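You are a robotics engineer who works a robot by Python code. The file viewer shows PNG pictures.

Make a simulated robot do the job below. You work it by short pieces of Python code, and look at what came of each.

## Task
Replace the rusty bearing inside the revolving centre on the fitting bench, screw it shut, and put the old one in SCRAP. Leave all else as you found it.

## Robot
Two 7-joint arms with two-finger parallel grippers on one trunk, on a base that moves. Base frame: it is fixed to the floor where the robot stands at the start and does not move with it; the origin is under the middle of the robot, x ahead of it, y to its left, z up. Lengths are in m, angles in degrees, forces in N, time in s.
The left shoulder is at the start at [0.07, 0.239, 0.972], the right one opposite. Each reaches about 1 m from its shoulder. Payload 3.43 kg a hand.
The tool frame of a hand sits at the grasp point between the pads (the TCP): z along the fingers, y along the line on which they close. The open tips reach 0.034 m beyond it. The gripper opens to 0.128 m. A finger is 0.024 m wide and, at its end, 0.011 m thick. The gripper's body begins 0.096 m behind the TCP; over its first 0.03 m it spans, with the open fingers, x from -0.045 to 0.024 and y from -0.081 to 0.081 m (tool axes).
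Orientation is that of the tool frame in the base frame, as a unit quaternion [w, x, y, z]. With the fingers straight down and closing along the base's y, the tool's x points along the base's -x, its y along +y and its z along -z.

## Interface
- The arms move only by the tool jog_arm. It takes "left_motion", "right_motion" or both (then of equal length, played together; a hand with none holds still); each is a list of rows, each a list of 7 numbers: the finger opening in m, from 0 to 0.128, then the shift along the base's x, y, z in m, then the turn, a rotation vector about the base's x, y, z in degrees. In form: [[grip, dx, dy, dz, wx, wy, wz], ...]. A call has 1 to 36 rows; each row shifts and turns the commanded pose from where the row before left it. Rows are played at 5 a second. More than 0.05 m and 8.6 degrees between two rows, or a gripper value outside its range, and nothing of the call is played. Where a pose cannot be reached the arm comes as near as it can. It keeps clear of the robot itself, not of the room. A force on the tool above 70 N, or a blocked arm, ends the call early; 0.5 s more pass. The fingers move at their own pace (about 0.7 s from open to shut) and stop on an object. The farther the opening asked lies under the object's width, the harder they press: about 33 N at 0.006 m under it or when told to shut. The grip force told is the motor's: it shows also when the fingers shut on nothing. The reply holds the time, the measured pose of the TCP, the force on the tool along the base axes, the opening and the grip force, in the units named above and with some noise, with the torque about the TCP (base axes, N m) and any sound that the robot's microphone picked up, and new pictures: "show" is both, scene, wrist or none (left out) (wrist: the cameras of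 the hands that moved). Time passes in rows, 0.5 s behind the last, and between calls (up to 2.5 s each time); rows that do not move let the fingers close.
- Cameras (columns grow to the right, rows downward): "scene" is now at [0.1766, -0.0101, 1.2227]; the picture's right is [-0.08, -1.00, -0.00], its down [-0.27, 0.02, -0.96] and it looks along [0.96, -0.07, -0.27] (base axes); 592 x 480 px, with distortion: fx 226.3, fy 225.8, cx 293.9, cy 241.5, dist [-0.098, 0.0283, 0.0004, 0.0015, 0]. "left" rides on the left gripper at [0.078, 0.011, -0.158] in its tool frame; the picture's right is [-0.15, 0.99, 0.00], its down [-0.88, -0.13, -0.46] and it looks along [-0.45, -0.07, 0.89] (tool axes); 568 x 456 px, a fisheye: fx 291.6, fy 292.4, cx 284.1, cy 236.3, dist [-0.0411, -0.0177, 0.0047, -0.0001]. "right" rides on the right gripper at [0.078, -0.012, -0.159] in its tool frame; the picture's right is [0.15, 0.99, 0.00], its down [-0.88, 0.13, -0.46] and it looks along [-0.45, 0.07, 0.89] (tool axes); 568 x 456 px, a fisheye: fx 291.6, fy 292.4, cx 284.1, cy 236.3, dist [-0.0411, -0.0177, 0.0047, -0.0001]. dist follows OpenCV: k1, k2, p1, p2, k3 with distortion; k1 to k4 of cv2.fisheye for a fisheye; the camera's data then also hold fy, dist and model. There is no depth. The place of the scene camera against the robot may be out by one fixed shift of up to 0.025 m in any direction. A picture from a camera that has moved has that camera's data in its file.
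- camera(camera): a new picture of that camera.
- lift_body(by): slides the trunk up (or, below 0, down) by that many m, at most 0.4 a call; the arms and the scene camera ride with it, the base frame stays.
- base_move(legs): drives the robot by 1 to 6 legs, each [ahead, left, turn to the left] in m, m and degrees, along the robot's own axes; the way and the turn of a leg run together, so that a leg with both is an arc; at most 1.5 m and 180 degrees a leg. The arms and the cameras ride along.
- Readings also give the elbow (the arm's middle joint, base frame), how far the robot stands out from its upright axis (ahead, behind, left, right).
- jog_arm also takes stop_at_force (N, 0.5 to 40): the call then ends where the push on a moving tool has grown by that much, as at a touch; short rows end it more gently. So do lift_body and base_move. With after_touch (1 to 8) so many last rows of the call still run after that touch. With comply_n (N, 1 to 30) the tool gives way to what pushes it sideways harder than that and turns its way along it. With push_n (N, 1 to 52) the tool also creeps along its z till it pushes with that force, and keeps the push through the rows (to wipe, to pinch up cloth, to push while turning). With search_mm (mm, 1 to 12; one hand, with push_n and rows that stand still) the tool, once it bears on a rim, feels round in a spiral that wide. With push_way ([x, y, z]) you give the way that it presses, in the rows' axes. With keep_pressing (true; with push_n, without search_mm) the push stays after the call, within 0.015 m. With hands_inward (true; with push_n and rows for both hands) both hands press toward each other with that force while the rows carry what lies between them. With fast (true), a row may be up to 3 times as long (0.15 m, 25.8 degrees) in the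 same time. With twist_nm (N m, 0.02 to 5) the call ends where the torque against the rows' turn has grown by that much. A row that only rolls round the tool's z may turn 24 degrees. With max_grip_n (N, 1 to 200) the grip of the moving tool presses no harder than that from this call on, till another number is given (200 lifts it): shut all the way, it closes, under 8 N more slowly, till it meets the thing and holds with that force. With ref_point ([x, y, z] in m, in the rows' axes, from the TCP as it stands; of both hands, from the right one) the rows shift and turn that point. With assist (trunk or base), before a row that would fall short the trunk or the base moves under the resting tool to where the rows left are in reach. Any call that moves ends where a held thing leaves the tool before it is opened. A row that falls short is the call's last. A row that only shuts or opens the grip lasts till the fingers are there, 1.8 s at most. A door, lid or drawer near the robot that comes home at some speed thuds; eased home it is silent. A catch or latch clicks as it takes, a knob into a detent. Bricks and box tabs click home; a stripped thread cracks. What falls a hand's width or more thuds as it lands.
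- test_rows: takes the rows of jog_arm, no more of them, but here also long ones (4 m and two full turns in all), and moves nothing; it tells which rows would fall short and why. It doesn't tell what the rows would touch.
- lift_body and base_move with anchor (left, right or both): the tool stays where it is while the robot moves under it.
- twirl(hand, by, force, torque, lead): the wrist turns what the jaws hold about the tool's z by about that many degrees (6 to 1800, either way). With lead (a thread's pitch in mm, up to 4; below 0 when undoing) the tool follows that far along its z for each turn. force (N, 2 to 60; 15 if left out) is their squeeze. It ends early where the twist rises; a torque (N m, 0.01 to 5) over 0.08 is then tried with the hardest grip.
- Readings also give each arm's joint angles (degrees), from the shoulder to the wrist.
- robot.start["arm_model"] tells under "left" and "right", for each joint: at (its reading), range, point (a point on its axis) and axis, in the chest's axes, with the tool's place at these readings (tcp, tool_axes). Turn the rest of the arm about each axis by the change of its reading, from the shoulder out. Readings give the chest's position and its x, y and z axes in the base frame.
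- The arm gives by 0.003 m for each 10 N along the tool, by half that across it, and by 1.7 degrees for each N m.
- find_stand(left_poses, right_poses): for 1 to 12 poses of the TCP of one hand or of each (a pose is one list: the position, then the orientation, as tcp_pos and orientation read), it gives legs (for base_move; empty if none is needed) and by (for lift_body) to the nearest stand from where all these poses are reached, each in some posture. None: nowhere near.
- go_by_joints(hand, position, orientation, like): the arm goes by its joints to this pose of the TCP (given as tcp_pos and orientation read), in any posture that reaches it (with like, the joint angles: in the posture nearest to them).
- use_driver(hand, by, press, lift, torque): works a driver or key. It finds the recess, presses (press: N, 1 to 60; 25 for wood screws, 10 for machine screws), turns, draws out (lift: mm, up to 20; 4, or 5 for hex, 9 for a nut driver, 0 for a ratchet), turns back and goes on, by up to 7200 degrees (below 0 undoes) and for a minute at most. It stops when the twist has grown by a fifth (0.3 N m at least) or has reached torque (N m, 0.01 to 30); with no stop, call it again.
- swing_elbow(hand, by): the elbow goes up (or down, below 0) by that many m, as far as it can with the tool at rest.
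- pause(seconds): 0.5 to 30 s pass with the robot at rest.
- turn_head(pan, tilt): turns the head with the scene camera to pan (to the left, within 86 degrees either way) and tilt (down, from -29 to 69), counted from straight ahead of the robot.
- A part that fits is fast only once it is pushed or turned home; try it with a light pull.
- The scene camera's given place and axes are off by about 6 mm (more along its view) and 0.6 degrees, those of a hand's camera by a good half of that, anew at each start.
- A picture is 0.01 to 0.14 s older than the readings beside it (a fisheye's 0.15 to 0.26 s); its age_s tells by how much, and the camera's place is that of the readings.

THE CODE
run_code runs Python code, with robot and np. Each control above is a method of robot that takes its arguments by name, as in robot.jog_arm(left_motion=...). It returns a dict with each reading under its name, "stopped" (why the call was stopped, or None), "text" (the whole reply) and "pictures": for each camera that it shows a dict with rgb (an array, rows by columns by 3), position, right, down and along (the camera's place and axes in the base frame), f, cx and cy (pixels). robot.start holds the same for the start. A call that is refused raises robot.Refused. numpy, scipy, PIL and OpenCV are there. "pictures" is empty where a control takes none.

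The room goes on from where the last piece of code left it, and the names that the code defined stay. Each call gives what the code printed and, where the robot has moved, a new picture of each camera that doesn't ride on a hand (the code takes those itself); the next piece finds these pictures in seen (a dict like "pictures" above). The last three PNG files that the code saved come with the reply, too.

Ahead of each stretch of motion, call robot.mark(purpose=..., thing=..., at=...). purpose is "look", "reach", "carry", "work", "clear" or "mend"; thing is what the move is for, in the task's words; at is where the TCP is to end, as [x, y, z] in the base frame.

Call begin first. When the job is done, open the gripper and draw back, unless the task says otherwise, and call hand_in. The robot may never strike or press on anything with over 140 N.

Request:
begin()

```text
The code runs in /workdir/runs/start0.
t: 0.0
left_tcp_pos: [0.3505, 0.0916, 1.1913]
left_orientation: [-0.001, 0.0, 1.0, 0.0]
left_contact_force: [0.4, -0.3, 0.5]
left_torque: [0.01, 0.0, 0.0]
left_width: 0.128
left_grip_force: 0.1
left_joint angles: [134.5, 24.1, -69.0, 98.4, -38.6, 115.1, -85.4]
left_elbow: [0.3515, 0.3882, 1.2657]
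right_tcp_pos: [0.3768, -0.2319, 1.1353]
right_orientation: [0.001, 0.0, 1.0, 0.001]
right_contact_force: [0.6, 0.1, 0.1]
right_torque: [0.01, -0.02, 0.01]
right_width: 0.1279
right_grip_force: 0.0
right_joint angles: [134.6, 44.6, -78.3, 109.3, -41.5, 115.1, -100.3]
right_elbow: [0.2991, -0.518, 1.2087]
trunk travel left (down, up): [-0.453, 0.487]
robot x, y, heading: [0.0027, 0.0033, -0.0]
stands out: [0.433, 0.299, 0.464, 0.594]
chest position: [0.0034, -0.0013, 0.9718]
chest axes: [[1.0, 0.0, -0.0031], [0.0, 1.0, 0.0006], [0.0031, -0.0006, 1.0]]
head pan, tilt: [-4.3, 15.4]
at 0 s; pictures: scene
```

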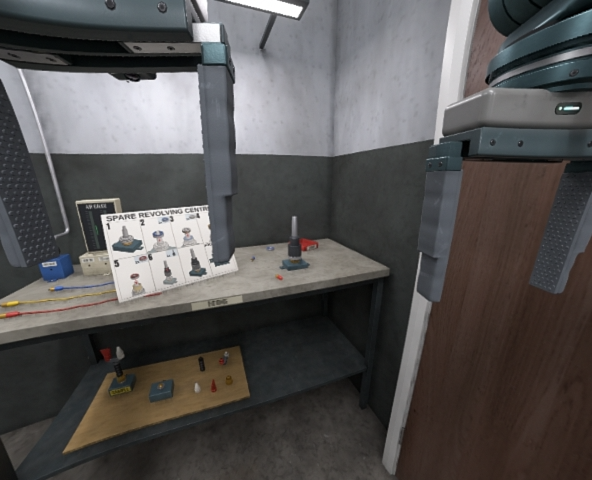

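```python
from PIL import Image
import cv2, json
print({k:(v if k not in('pictures','text') else None) for k,v in robot.start.items()})
def save(p,name,s=2,box=None):
    im=Image.fromarray(p['rgb'] if isinstance(p,dict) else p)
    if box: im=im.crop(box)
    im=im.resize((int(im.width*s),int(im.height*s)),Image.LANCZOS); im.save(name)
r=robot.camera(camera='scene'); print(r['text']); p=r['pictures']['scene']; print({k:v for k,v in p.items() if k!='rgb'})
save(p,'a.png',4,(60,170,400,440))
save(robot.camera(camera='left')['pictures']['left'],'b.png',1.5)
save(robot.camera(camera='right')['pictures']['right'],'c.png',1.5)
```

```text
{'stopped': None, 'text': None, 't': 0.0, 'left_tcp_pos': [0.3505, 0.0916, 1.1913], 'left_orientation': [-0.001, 0.0, 1.0, 0.0], 'left_contact_force': [0.4, -0.3, 0.5], 'left_torque': [0.01, 0.0, 0.0], 'left_width': 0.128, 'left_grip_force': 0.1, 'left_joint angles': [134.5, 24.1, -69.0, 98.4, -38.6, 115.1, -85.4], 'left_elbow': [0.3515, 0.3882, 1.2657], 'right_tcp_pos': [0.3768, -0.2319, 1.1353], 'right_orientation': [0.001, 0.0, 1.0, 0.001], 'right_contact_force': [0.6, 0.1, 0.1], 'right_torque': [0.01, -0.02, 0.01], 'right_width': 0.1279, 'right_grip_force': 0.0, 'right_joint angles': [134.6, 44.6, -78.3, 109.3, -41.5, 115.1, -100.3], 'right_elbow': [0.2991, -0.518, 1.2087], 'trunk travel left (down, up)': [-0.453, 0.487], 'robot x, y, heading': [0.0027, 0.0033, -0.0], 'stands out': [0.433, 0.299, 0.464, 0.594], 'chest position': [0.0034, -0.0013, 0.9718], 'chest axes': [[1.0, 0.0, -0.0031], [0.0, 1.0, 0.0006], [0.0031, -0.0006, 1.0]], 'head pan, tilt': [-4.3, 15.4], 'pictures': None, 'arm_model': {'left': {'at': [134.47, 24.12, -69.02, 98.41, -38.61, 115.08, -85.36], 'range': [[-66.0, 170.0], [-23.0, 147.0], [-147.0, 147.0], [2.0, 144.0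], [-164.0, 164.0], [-115.0, 115.0], [-172.0, 172.0]], 'point': [[0.067, 0.1639, 0.0005], [0.067, 0.24, 0.0004], [0.1504, 0.2926, 0.0828], [0.3458, 0.3875, 0.2922], [0.3587, 0.2994, 0.3611], [0.3415, 0.0928, 0.4581], [0.3418, 0.0928, 0.4031]], 'axis': [[0.0, -1.0, 0.0006], [-0.7028, 0.0004, 0.7114], [-0.6493, -0.409, -0.6412], [0.7603, -0.3272, -0.5612], [0.0754, 0.9025, -0.4241], [0.9967, -0.0809, 0.0051], [-0.005, 0.0006, 1.0]], 'slides': [False, False, False, False, False, False, False], 'tcp': [0.3427, 0.0927, 0.2221], 'tool_axes': [[-1.0, 0.0001, -0.005], [0.0001, 1.0, -0.0006], [0.005, -0.0006, -1.0]]}, 'right': {'at': [134.62, 44.59, -78.34, 109.27, -41.47, 115.13, -100.32], 'range': [[-66.0, 170.0], [-23.0, 147.0], [-147.0, 147.0], [2.0, 144.0], [-164.0, 164.0], [-115.0, 115.0], [-172.0, 172.0]], 'point': [[0.067, -0.1627, 0.0007], [0.067, -0.2388, 0.0007], [0.1319, -0.329, 0.0653], [0.2947, -0.5167, 0.2363], [0.3312, -0.4349, 0.3045], [0.3677, -0.2311, 0.4022], [0.368, -0.2311, 0.3472]], 'axis': [[0.0, -1.0, 0.0006], [0.7047, -0.0004, -0.7095], [0.5053, -0.7018, 0.5022], [-0.7908, -0.1435, 0.595], [0.1594, 0.8903, 0.4266], [-0.9839, 0.1786, -0.0052], [0.0055, 0.0012, -1.0]], 'slides': [False, False, False, False, False, False, False], 'tcp': [0.3689, -0.2308, 0.1662], 'tool_axes': [[-1.0, -0.0005, -0.0055], [-0.0005, 1.0, 0.0012], [0.0055, 0.0012, -1.0]]}}}
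taken
{'position': array([ 0.1766, -0.0101,  1.2227]), 'right': array([-7.570e-02, -9.971e-01, -4.000e-04]), 'down': array([-0.2685,  0.0207, -0.9631]), 'along': array([ 0.9603, -0.0728, -0.2693]), 'f': 226.3, 'cx': 293.9, 'cy': 241.5, 'fy': 225.8, 'dist': array([-0.098 ,  0.0283,  0.0004,  0.0015,  0.    ]), 'model': 'radial', 'age_s': 0.027}
at 0 s; pictures: a.png, b.png, c.png
```

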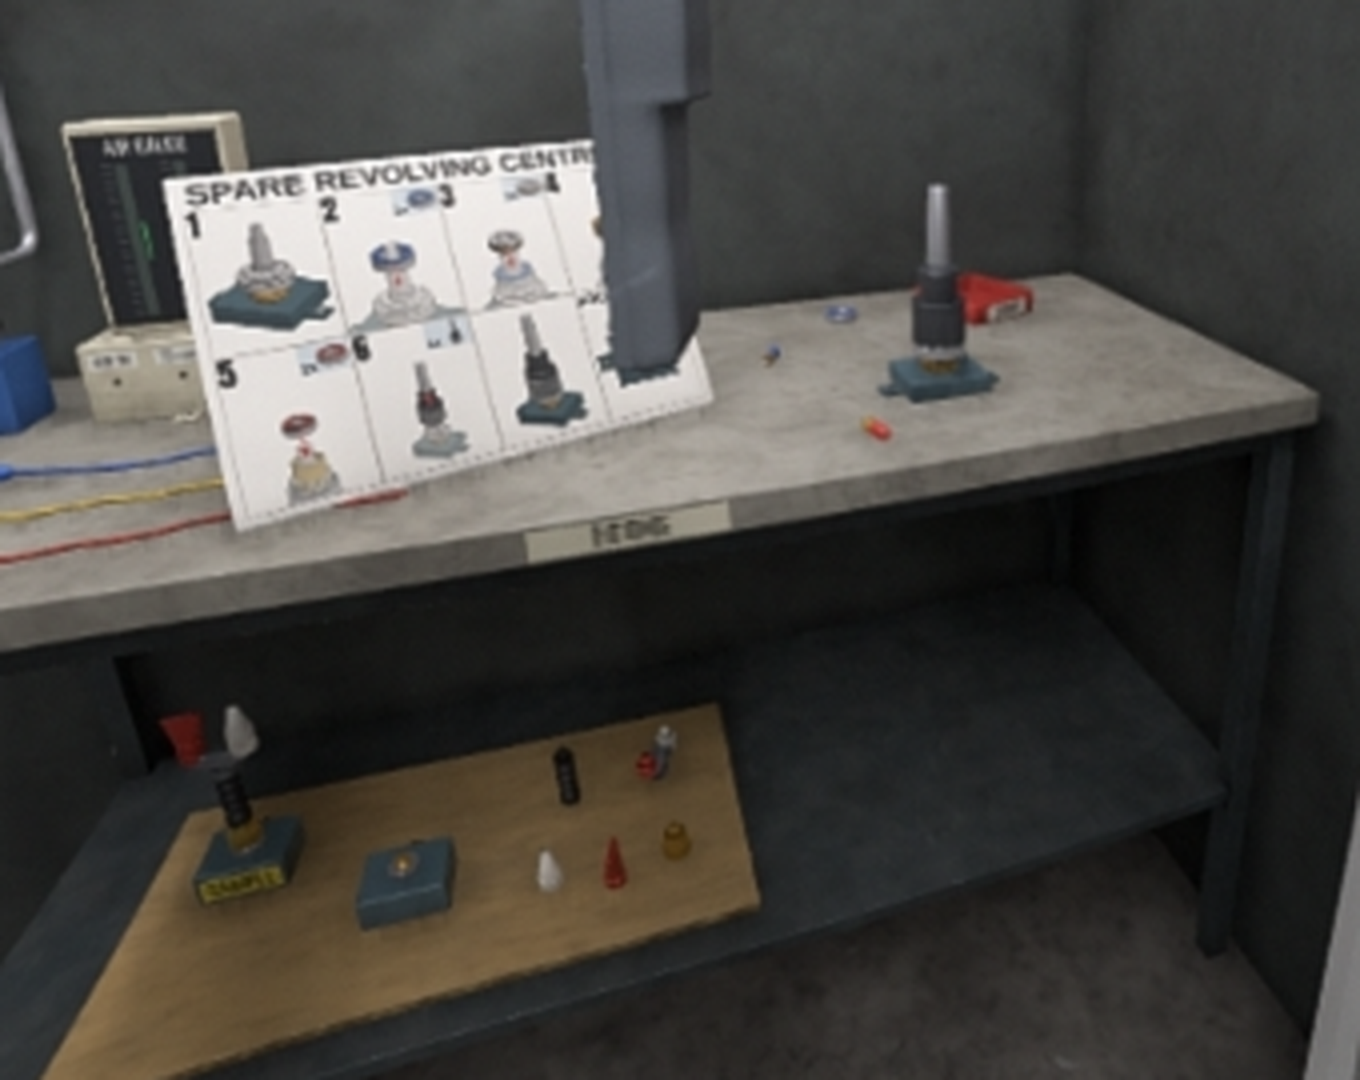

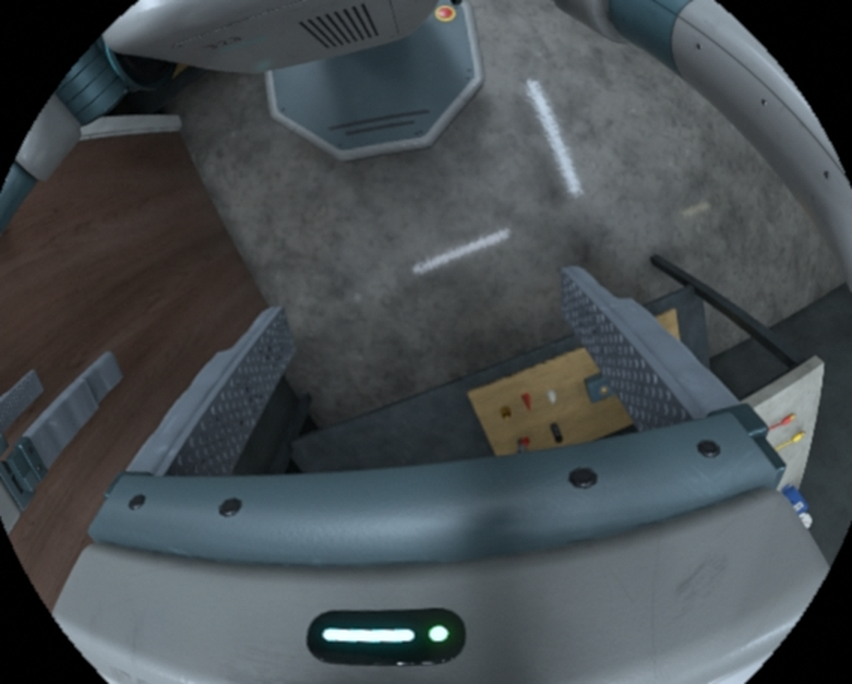

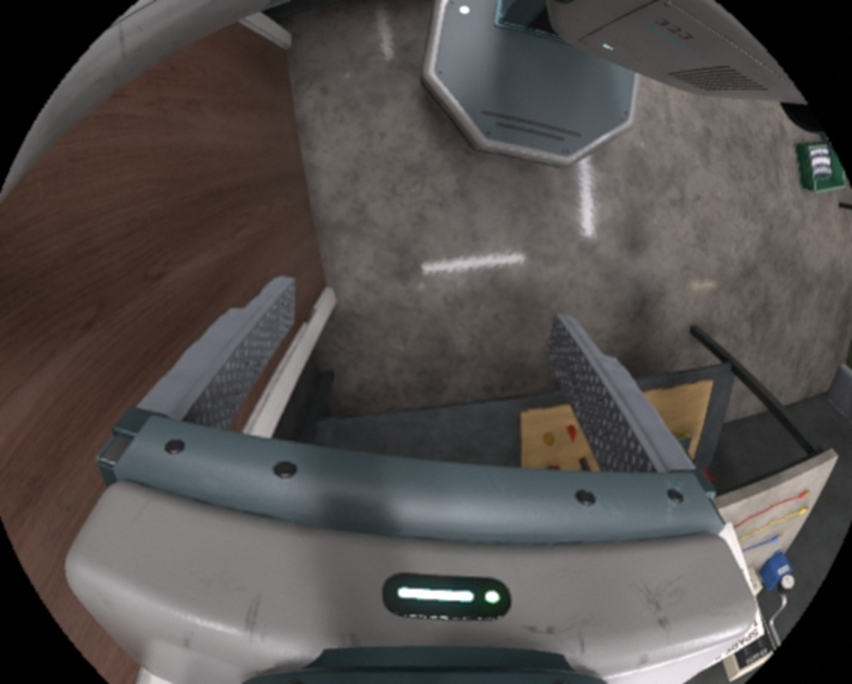

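```python
from scipy.spatial.transform import Rotation as Rot
def ray(p,u,v):
    K=np.array([[p['f'],0,p['cx']],[0,p.get('fy',p['f']),p['cy']],[0,0,1.]])
    pt=np.array([[[u,v]]],float)
    if p.get('model')=='radial':
        n=cv2.undistortPointsIter(pt,K,np.array(p['dist'],float),None,None,(cv2.TERM_CRITERIA_COUNT|cv2.TERM_CRITERIA_EPS,100,1e-9))[0,0]
        d=np.array([n[0],n[1],1])
    else:
        x=(u-K[0,2])/K[0,0]; y=(v-K[1,2])/K[1,1]; td=np.hypot(x,y); k=p['dist']; t=td
        for _ in range(30):
            f=t*(1+k[0]*t**2+k[1]*t**4+k[2]*t**6+k[3]*t**8)-td
            t-=f/(1+3*k[0]*t**2+5*k[1]*t**4+7*k[2]*t**6+9*k[3]*t**8)
        d=np.array([np.sin(t)*x/max(td,1e-9),np.sin(t)*y/max(td,1e-9),np.cos(t)])
    w=d[0]*np.array(p['right'])+d[1]*np.array(p['down'])+d[2]*np.array(p['along'])
    return np.array(p['position'],float),w/np.linalg.norm(w)
def proj(p,X):
    X=np.atleast_2d(np.array(X,float))-np.array(p['position'])
    c=np.stack([X@np.array(p['right']),X@np.array(p['down']),X@np.array(p['along'])],1)
    k=p['dist']
    if p.get('model')=='radial':
        x=c[:,0]/c[:,2];y=c[:,1]/c[:,2];r2=x*x+y*y
        s=1+k[0]*r2+k[1]*r2**2+k[4]*r2**3
        xd=x*s+2*k[2]*x*y+k[3]*(r2+2*x*x); yd=y*s+k[2]*(r2+2*y*y)+2*k[3]*x*y
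    else:
        r=np.hypot(c[:,0],c[:,1]);t=np.arctan2(r,c[:,2]);td=t*(1+k[0]*t**2+k[1]*t**4+k[2]*t**6+k[3]*t**8)
        xd=td*c[:,0]/np.maximum(r,1e-12);yd=td*c[:,1]/np.maximum(r,1e-12)
    return np.stack([p['f']*xd+p['cx'],p.get('fy',p['f'])*yd+p['cy']],1)
def onz(p,u,v,z):
    o,d=ray(p,u,v); return o+d*(z-o[2])/d[2]
def tri(obs):
    A=np.zeros((3,3));b=np.zeros(3);rs=[ray(*o) for o in obs]
    for o,d in rs:
        M=np.eye(3)-np.outer(d,d);A+=M;b+=M@o
    X=np.linalg.solve(A,b)
    return X,[round(float(np.linalg.norm(np.cross(X-o,d))),4) for o,d in rs]
np.set_printoptions(precision=4,suppress=True)
S0=p; L0=robot.camera(camera='left')['pictures']['left']; R0=robot.camera(camera='right')['pictures']['right']
print(L0['model'])
print('leg foot',onz(S0,363,408,0))
print('door frame foot',onz(S0,388,472,0), onz(R0,335/1.5,291/1.5,0))
print('left leg foot',onz(R0,693/1.5,328/1.5,0),onz(L0,654/1.5,258/1.5,0))
print('door bottom',onz(R0,290/1.5,50/1.5,0),onz(R0,310/1.5,190/1.5,0),onz(L0,182/1.5,130/1.5,0),onz(L0,262/1.5,295/1.5,0))
print('bench front left corner',tri([(R0,834/1.5,452/1.5),(L0,820/1.5,358/1.5)]))
for z in (0.75,0.8,0.85,0.9):
    print(z,'FR',onz(S0,389,268,z),'BR',onz(S0,328,238.5,z),'front',onz(S0,60,322,z),'centre',onz(S0,295,266,z),'bear',onz(S0,270,248.5,z))
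```

```text
fisheye
leg foot [ 1.0482 -0.4625  0.    ]
door frame foot [ 0.7511 -0.4655  0.    ] [ 0.7712 -0.4593  0.    ]
left leg foot [0.6946 0.8402 0.    ] [0.6956 0.8488 0.    ]
door bottom [ 0.0084 -0.6905  0.    ] [ 0.4576 -0.5656  0.    ] [-0.0087 -0.6899  0.    ] [ 0.6436 -0.5227  0.    ]
bench front left corner (array([0.6761, 0.8984, 0.8067]), [0.0029, 0.0029])
0.75 FR [ 1.2785 -0.6204  0.75  ] BR [ 1.9316 -0.422   0.75  ] front [0.868  0.7716 0.75  ] centre [ 1.3533 -0.1054  0.75  ] bear [1.6935 0.0426 0.75  ]
0.8 FR [ 1.1619 -0.5558  0.8   ] BR [ 1.746  -0.3785  0.8   ] front [0.7949 0.6889 0.8   ] centre [ 1.2288 -0.0953  0.8   ] bear [1.533 0.037 0.8  ]
0.85 FR [ 1.0454 -0.4913  0.85  ] BR [ 1.5604 -0.3349  0.85  ] front [0.7218 0.6062 0.85  ] centre [ 1.1044 -0.0852  0.85  ] bear [1.3726 0.0314 0.85  ]
0.9 FR [ 0.9288 -0.4267  0.9   ] BR [ 1.3747 -0.2913  0.9   ] front [0.6486 0.5236 0.9   ] centre [ 0.9799 -0.0752  0.9   ] bear [1.2121 0.0258 0.9   ]
at 0 s; pictures: none, as the robot has not moved
```

```python
H=np.radians(16.5); A=np.array([np.cos(H),np.sin(H),0]); Lf=np.array([-np.sin(H),np.cos(H),0]); Z=np.array([0,0,1.])
def rm(X): X=np.array(X); return np.array([X@A,X@Lf,X[2]])
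def bs(a,l,z): return a*A+l*Lf+z*Z
z=0.84
for n,(u,v) in dict(cardBL=(119,302),cardBR=(238,271),centre=(295,266),bear=(270,248.5),scrap=(308,249),FR=(389,268),BR=(328,238.5),front=(60,322),red=(279,277),blue=(253,259)).items(): print(n,rm(onz(S0,u,v,z)))
o,d=ray(S0,101,215)
for t in (0.8,0.85,0.9,0.95): print(rm(o+t*d))
print(rm(onz(S0,388,472,0)),rm(onz(S0,375,425,0)),rm(onz(S0,383,445,0)))
save(S0,'a.png',2.2)
save(S0,'b.png',8,(95,200,245,310))
```

```text
cardBL [0.9565 0.2604 0.84  ]
cardBR [ 1.0899 -0.1536  0.84  ]
centre [ 1.058  -0.4044  0.84  ]
bear [ 1.3561 -0.3678  0.84  ]
scrap [ 1.2709 -0.5648  0.84  ]
FR [ 0.8815 -0.7869  0.84  ]
BR [ 1.4341 -0.7832  0.84  ]
front [0.883 0.388 0.84 ]
red [ 0.9697 -0.3012  0.84  ]
blue [ 1.2173 -0.2437  0.84  ]
[0.9056 0.2338 1.1359]
[0.9517 0.2521 1.1305]
[0.9979 0.2705 1.1251]
[1.0441 0.2888 1.1196]
[ 0.5879 -0.6597  0.    ] [ 0.7711 -0.741   0.    ] [ 0.6795 -0.7137  0.    ]
at 0 s; pictures: a.png, b.png
```

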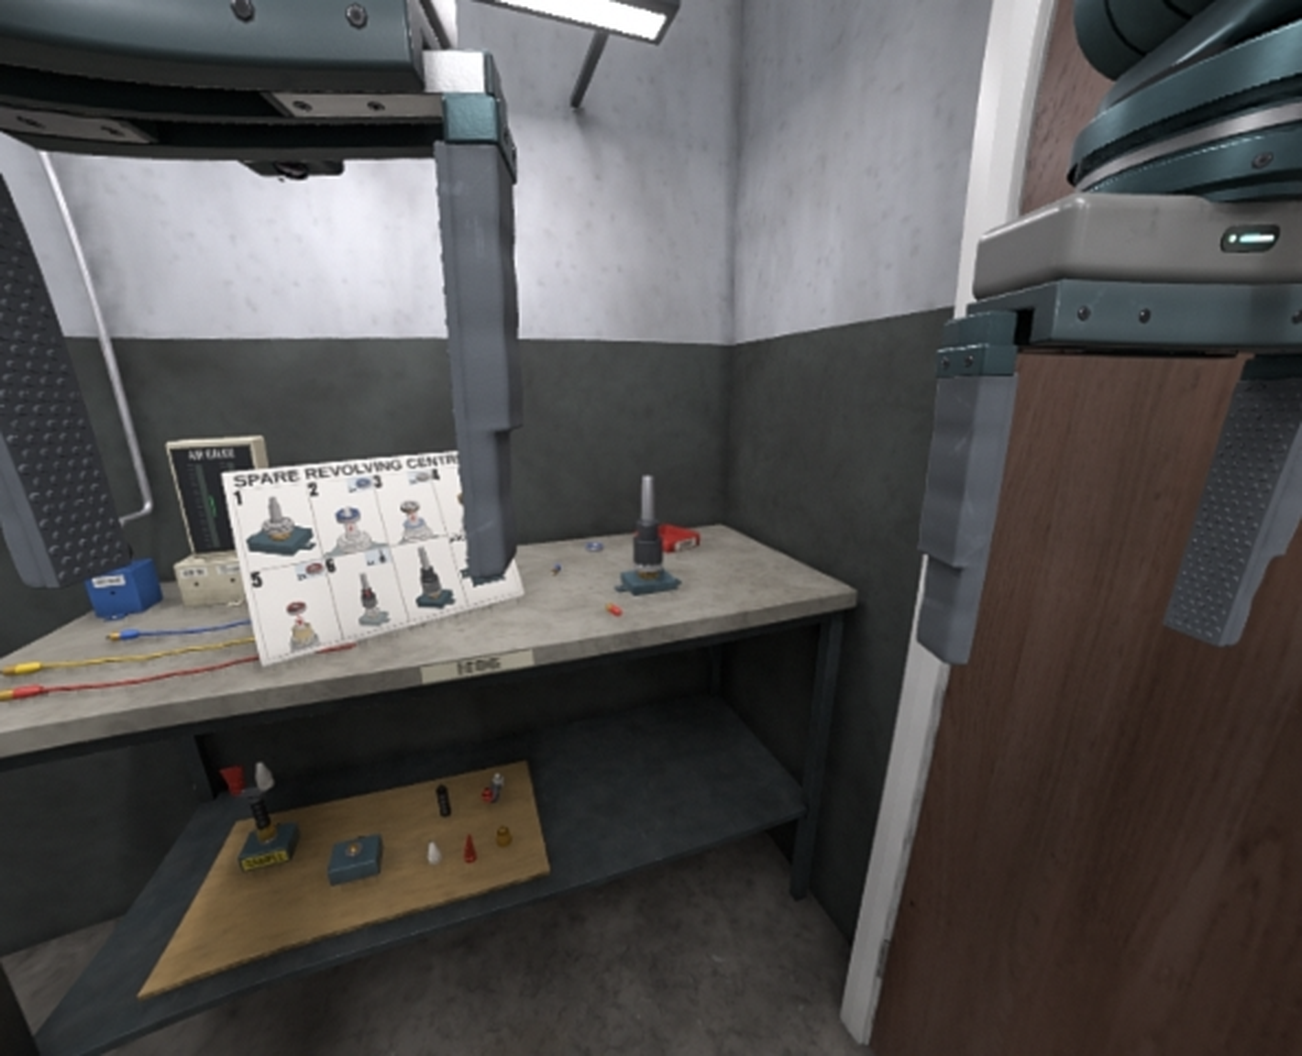

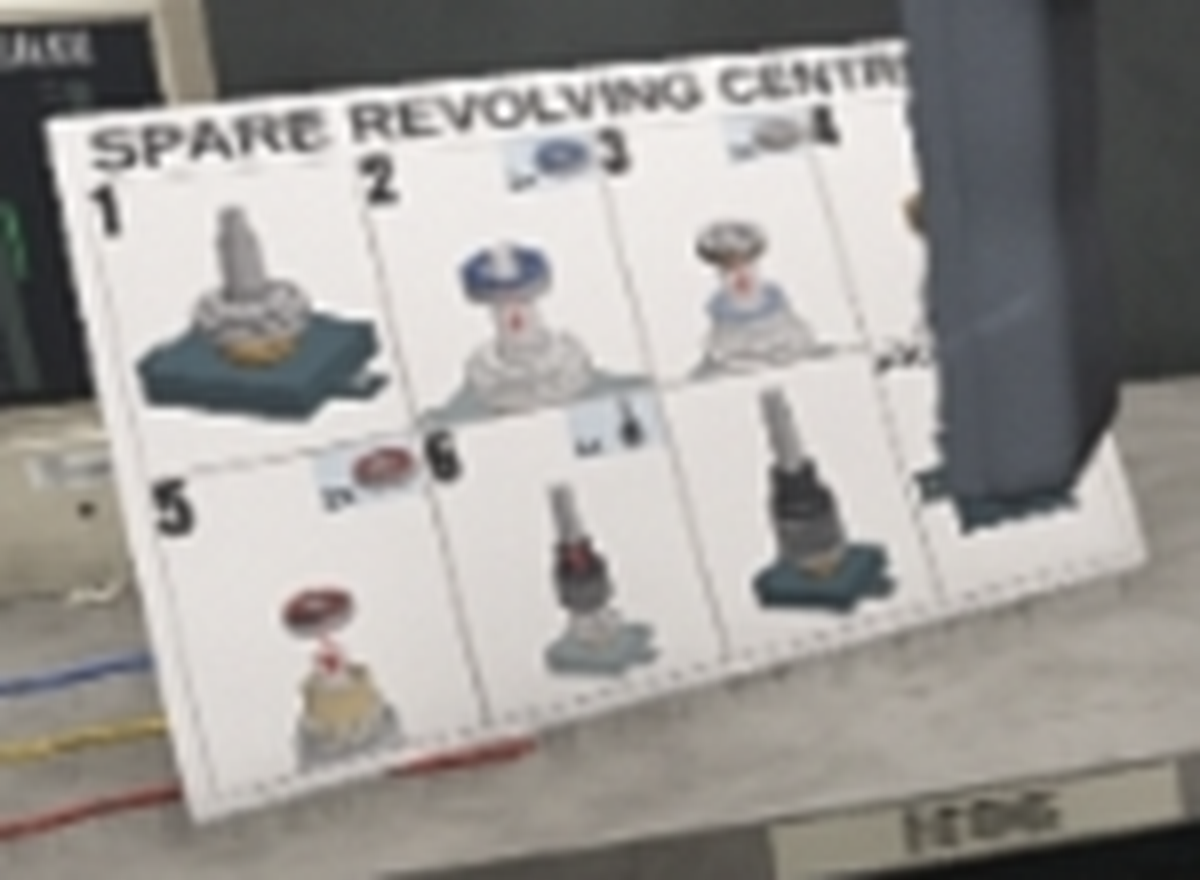

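```python
def shot(cam,n=6):
    ps=[robot.camera(camera=cam)['pictures'][cam] for _ in range(n)]
    q=dict(ps[-1]); q['rgb']=np.clip(np.mean([x['rgb'].astype(float) for x in ps],0)+.5,0,255).astype(np.uint8)
    for k in('position','right','down','along'): q[k]=np.mean([x[k] for x in ps],0)
    return q
S0=shot('scene',12)
save(S0,'a.png',14,(180,285,255,320))
save(S0,'b.png',12,(255,205,335,285))
R0=shot('right');save(R0,'c.png',5,(440,40,568,240))
```

```text
at 0 s; pictures: a.png, b.png, c.png
```

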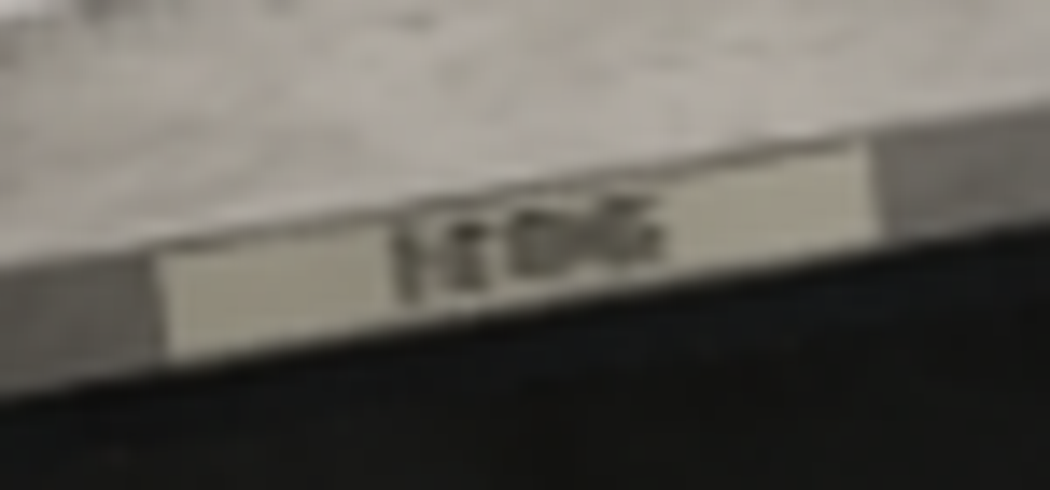

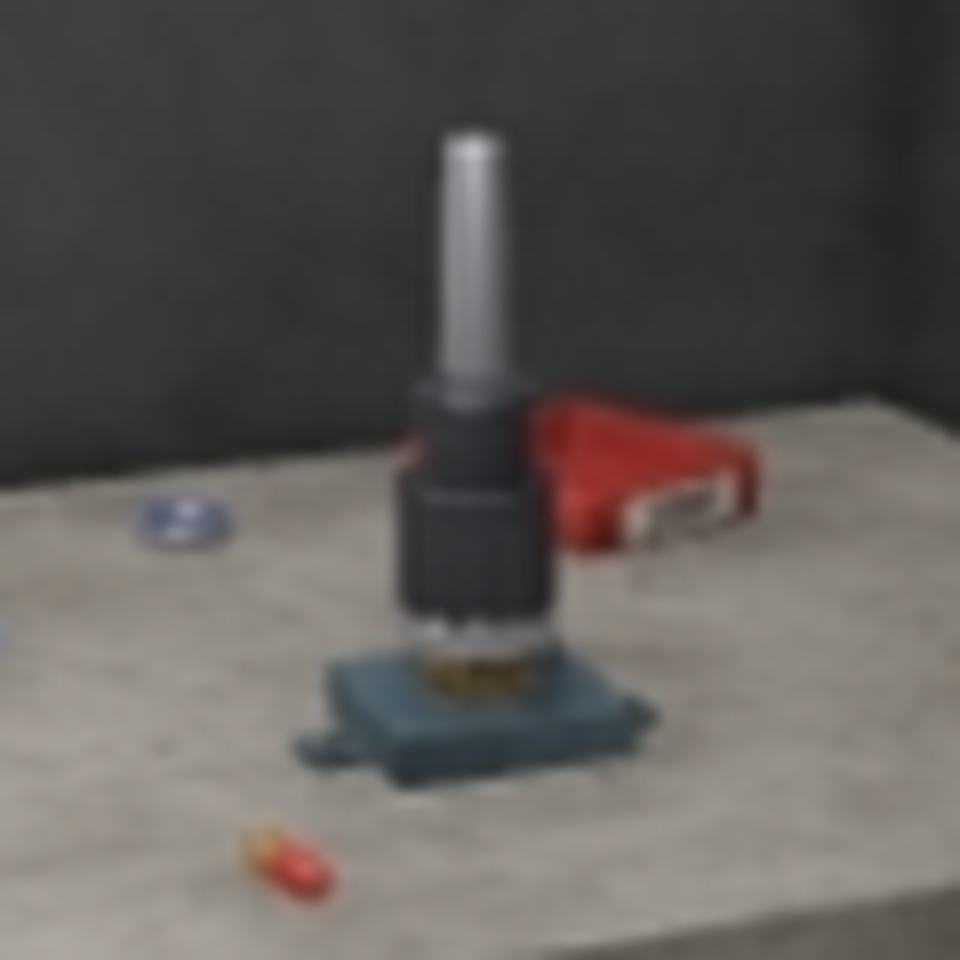

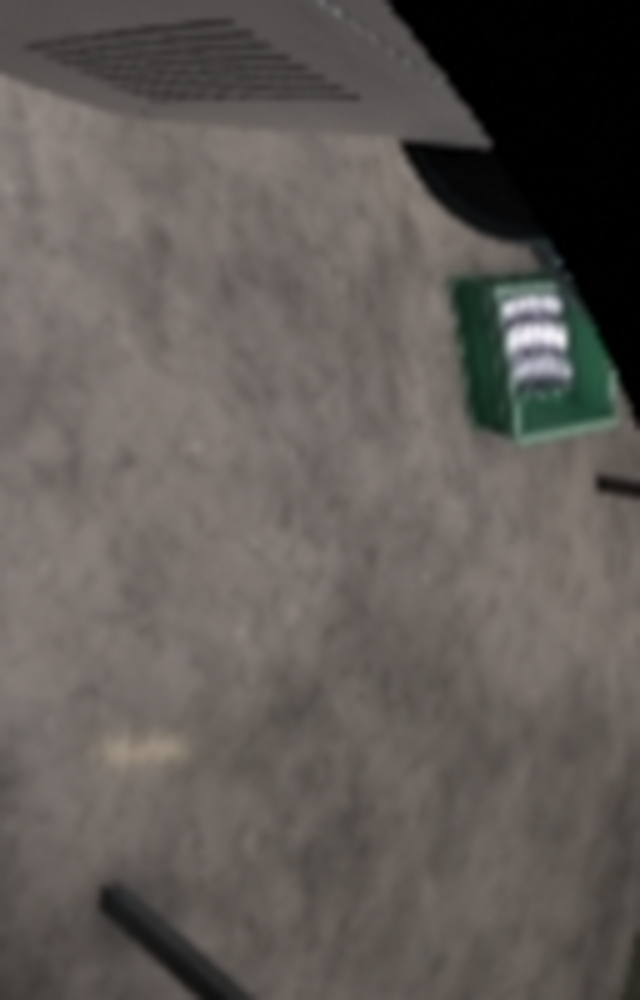

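```python
def brief(r,h='right'):
    print('stopped:',r['stopped'],'| t',r.get('t'))
    for k in r:
        if k.startswith(h+'_') or k in('robot x, y, heading','stands out','chest position','sound','sounds'): print('  ',k,r[k])
robot.mark(purpose='reach',thing='revolving centre',at=[0.95,0.14,1.355])
r=robot.lift_body(by=0.22); brief(r)
r=robot.base_move(legs=[[0.525,-0.067,36.5]]); print(r['text'])
S1=shot('scene')
```

```text
stopped: None | t 3.1
   right_tcp_pos [0.3763, -0.2324, 1.3533]
   right_orientation [0.0, 0.0, 1.0, 0.002]
   right_contact_force [-0.4, 0.2, 0.7]
   right_torque [-0.01, -0.01, 0.02]
   right_width 0.1279
   right_grip_force 0.1
   right_joint angles [134.7, 44.7, -78.6, 109.4, -41.4, 114.9, -100.4]
   right_elbow [0.2977, -0.5191, 1.4252]
   robot x, y, heading [0.0027, 0.0033, -0.0]
   stands out [0.434, 0.299, 0.464, 0.595]
   chest position [0.003, -0.0002, 1.1909]
t: 7.1
left_tcp_pos: [0.7444, 0.3834, 1.4123]
left_orientation: [-0.002, -0.315, 0.949, 0.001]
left_contact_force: [0.0, -0.1, 0.0]
left_torque: [-0.02, 0.02, -0.02]
left_width: 0.128
left_grip_force: 0.1
left_joint angles: [134.5, 24.1, -69.0, 98.2, -38.5, 115.2, -85.4]
left_elbow: [0.5691, 0.6205, 1.481]
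right_tcp_pos: [0.959, 0.1399, 1.3543]
right_orientation: [-0.002, -0.315, 0.949, 0.001]
right_contact_force: [0.4, 0.7, -0.9]
right_torque: [-0.03, 0.02, -0.02]
right_width: 0.1279
right_grip_force: 0.1
right_joint angles: [134.8, 44.6, -78.6, 109.2, -41.4, 115.1, -100.5]
right_elbow: [1.0632, -0.1354, 1.4255]
trunk travel left (down, up): [-0.672, 0.268]
robot x, y, heading: [0.5165, 0.1002, 36.7]
stands out: [0.435, 0.299, 0.463, 0.595]
chest position: [0.5206, 0.1029, 1.1914]
chest axes: [[0.802, 0.5973, -0.0038], [-0.5973, 0.802, 0.0006], [0.0034, 0.0017, 1.0]]
head pan, tilt: [-4.3, 15.4]
at 7 s; pictures: scene
```

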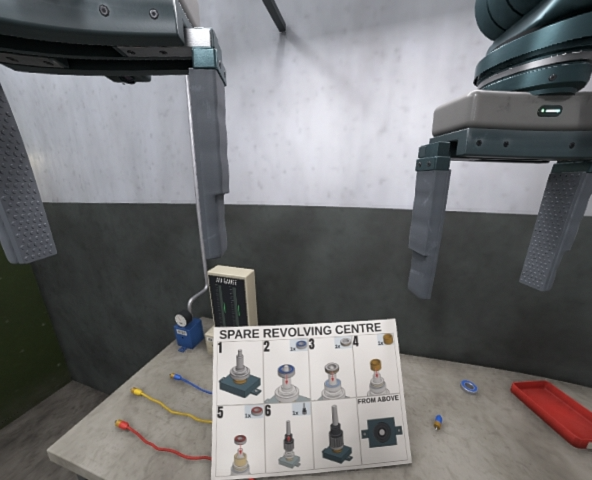

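```python
save(S1,'a.png',6.5,(205,312,420,480))
robot.mark(purpose='look',thing='revolving centre',at=[0.959,0.14,1.354])
r=robot.turn_head(pan=-50,tilt=47); brief(r)
S2=shot('scene'); save(S2,'b.png',2.4)
R1=shot('right'); save(R1,'c.png',2)
```

```text
stopped: None | t 8.6
   right_tcp_pos [0.9581, 0.1396, 1.355]
   right_orientation [-0.001, -0.315, 0.949, 0.001]
   right_contact_force [0.4, 0.1, 0.1]
   right_torque [-0.02, 0.02, 0.01]
   right_width 0.1279
   right_grip_force 0.1
   right_joint angles [134.8, 44.7, -78.5, 109.2, -41.4, 115.1, -100.5]
   right_elbow [1.0632, -0.1354, 1.4255]
   robot x, y, heading [0.5165, 0.1002, 36.7]
   stands out [0.433, 0.299, 0.463, 0.595]
   chest position [0.52, 0.1021, 1.1912]
at 9 s; pictures: scene, a.png, b.png, c.png
```

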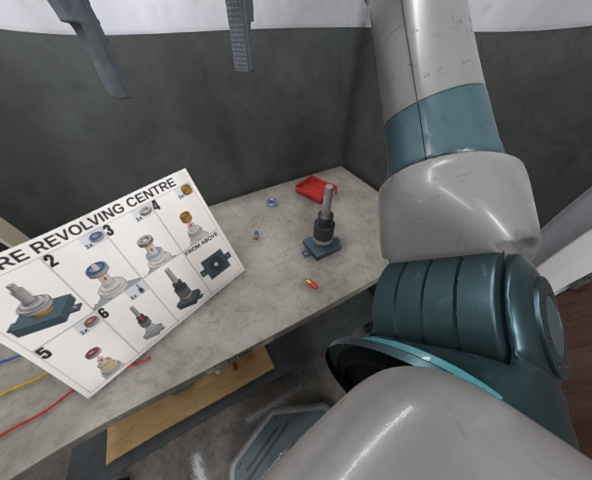

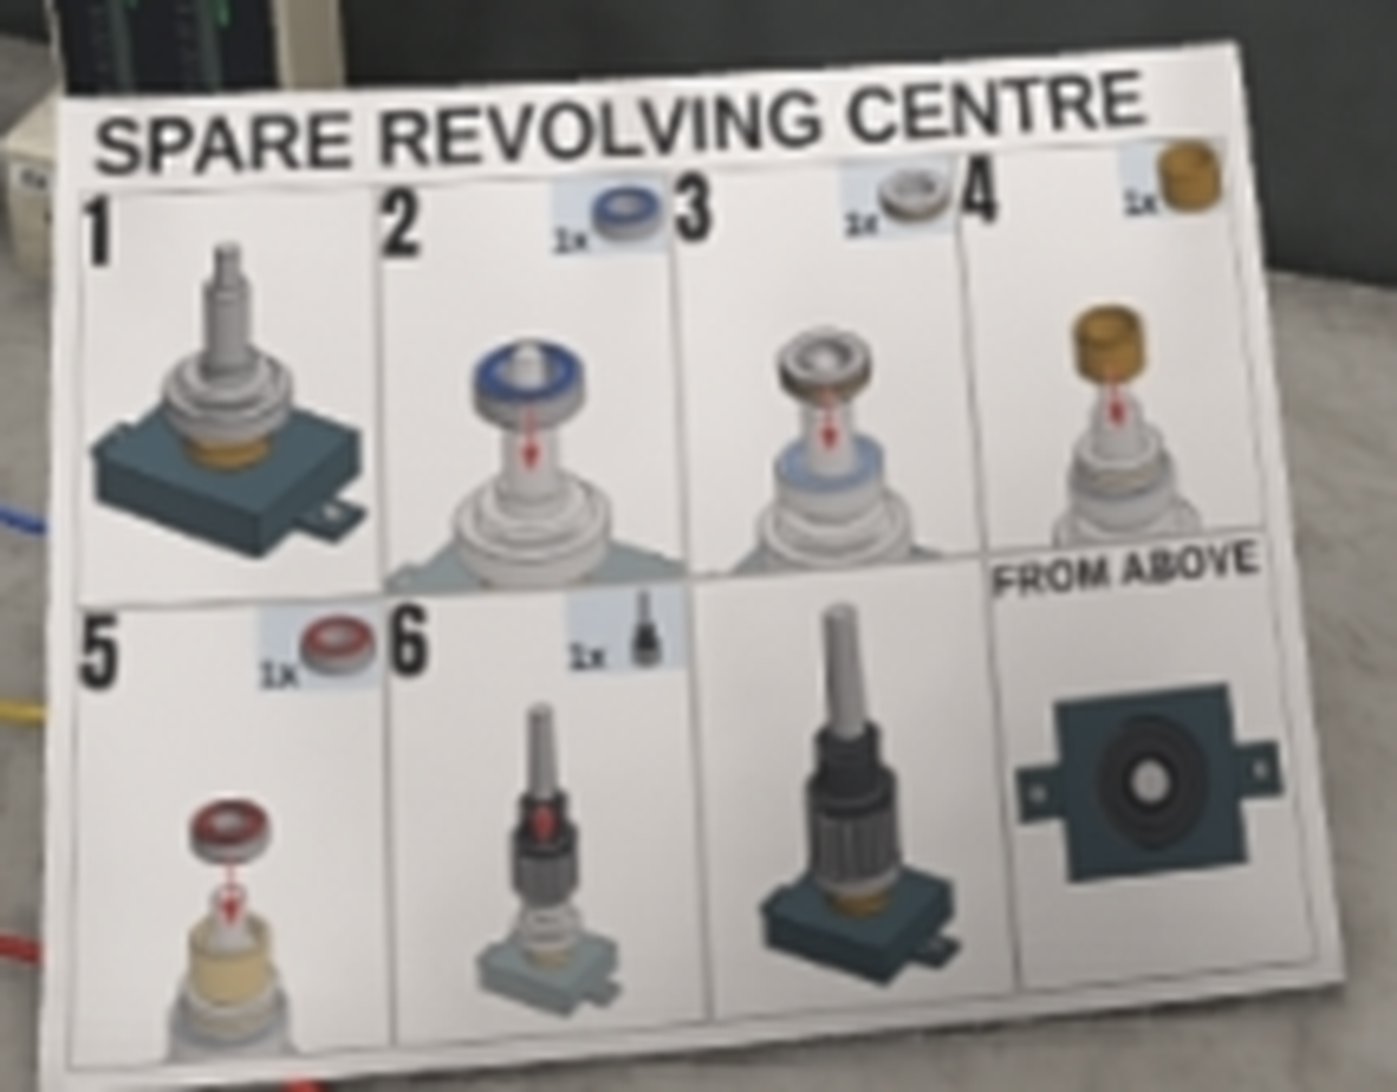

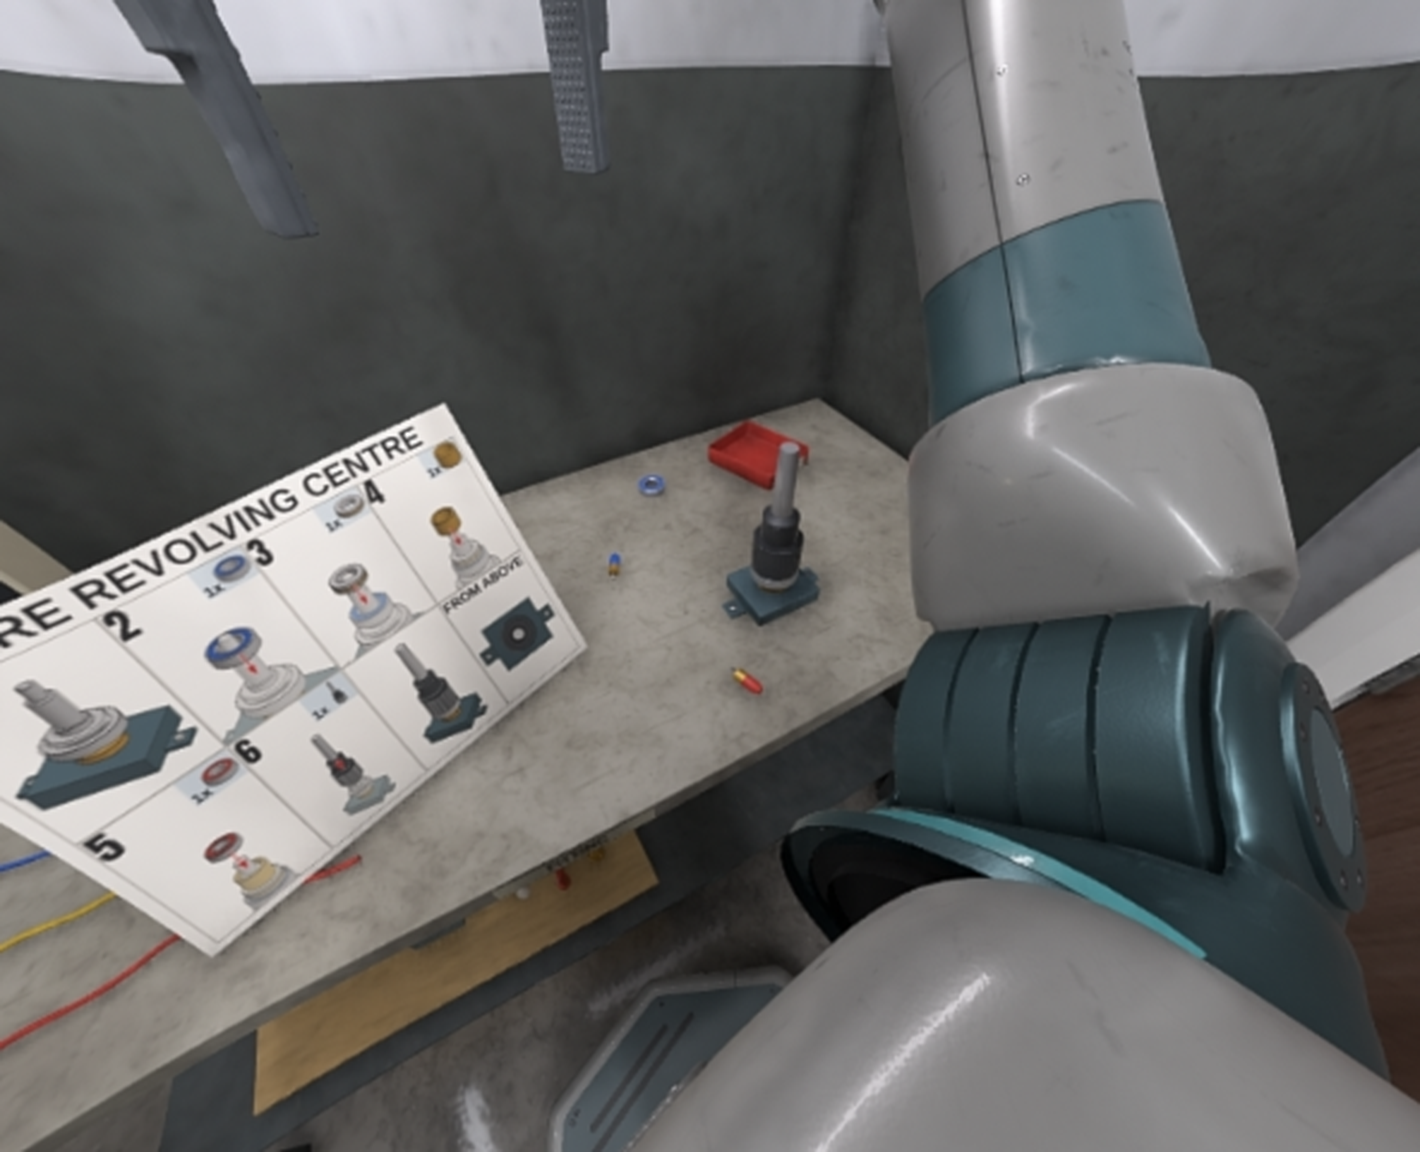

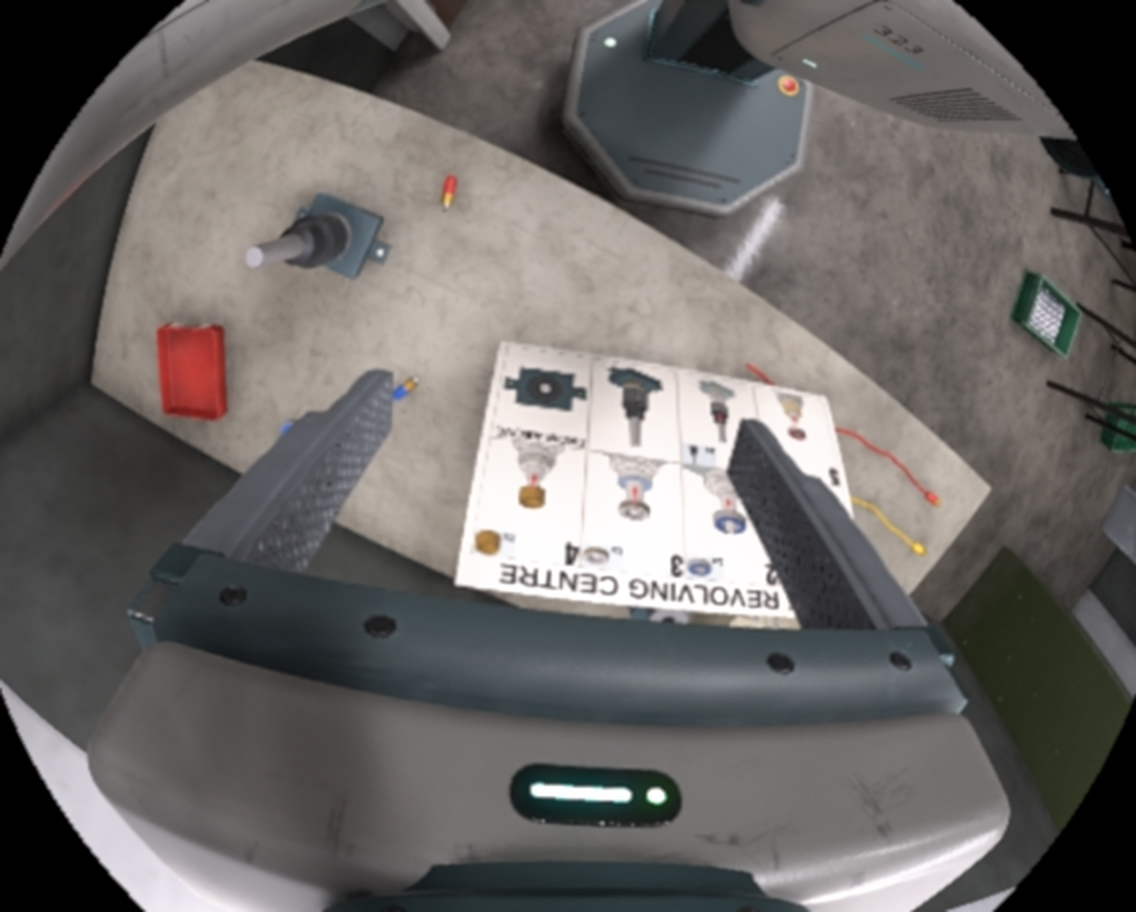

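```python
from PIL import ImageDraw
def grid(p,name,box,s,step=10,marks=None):
    im=Image.fromarray(p['rgb']).crop(box); im=im.resize((im.width*s,im.height*s),Image.BICUBIC); d=ImageDraw.Draw(im)
    for u in range((box[0]//step+1)*step,box[2],step):
        x=(u-box[0]+.5)*s; d.line([(x,0),(x,8)],fill='yellow'); d.text((x+2,8),str(u),fill='yellow')
    for v in range((box[1]//step+1)*step,box[3],step):
        y=(v-box[1]+.5)*s; d.line([(0,y),(8,y)],fill='yellow'); d.text((10,y-5),str(v),fill='yellow')
    if marks is not None:
        for u,v in marks:
            x=(u-box[0]+.5)*s;y=(v-box[1]+.5)*s; d.ellipse([x-1,y-1,x+1,y+1],fill=(0,255,0))
    im.save(name)
grid(S2,'a.png',(240,155,360,295),8)
grid(R1,'b.png',(35,70,245,230),6)
save(S2,'c.png',6,(0,165,250,400))
```

```text
at 9 s; pictures: a.png, b.png, c.png
```

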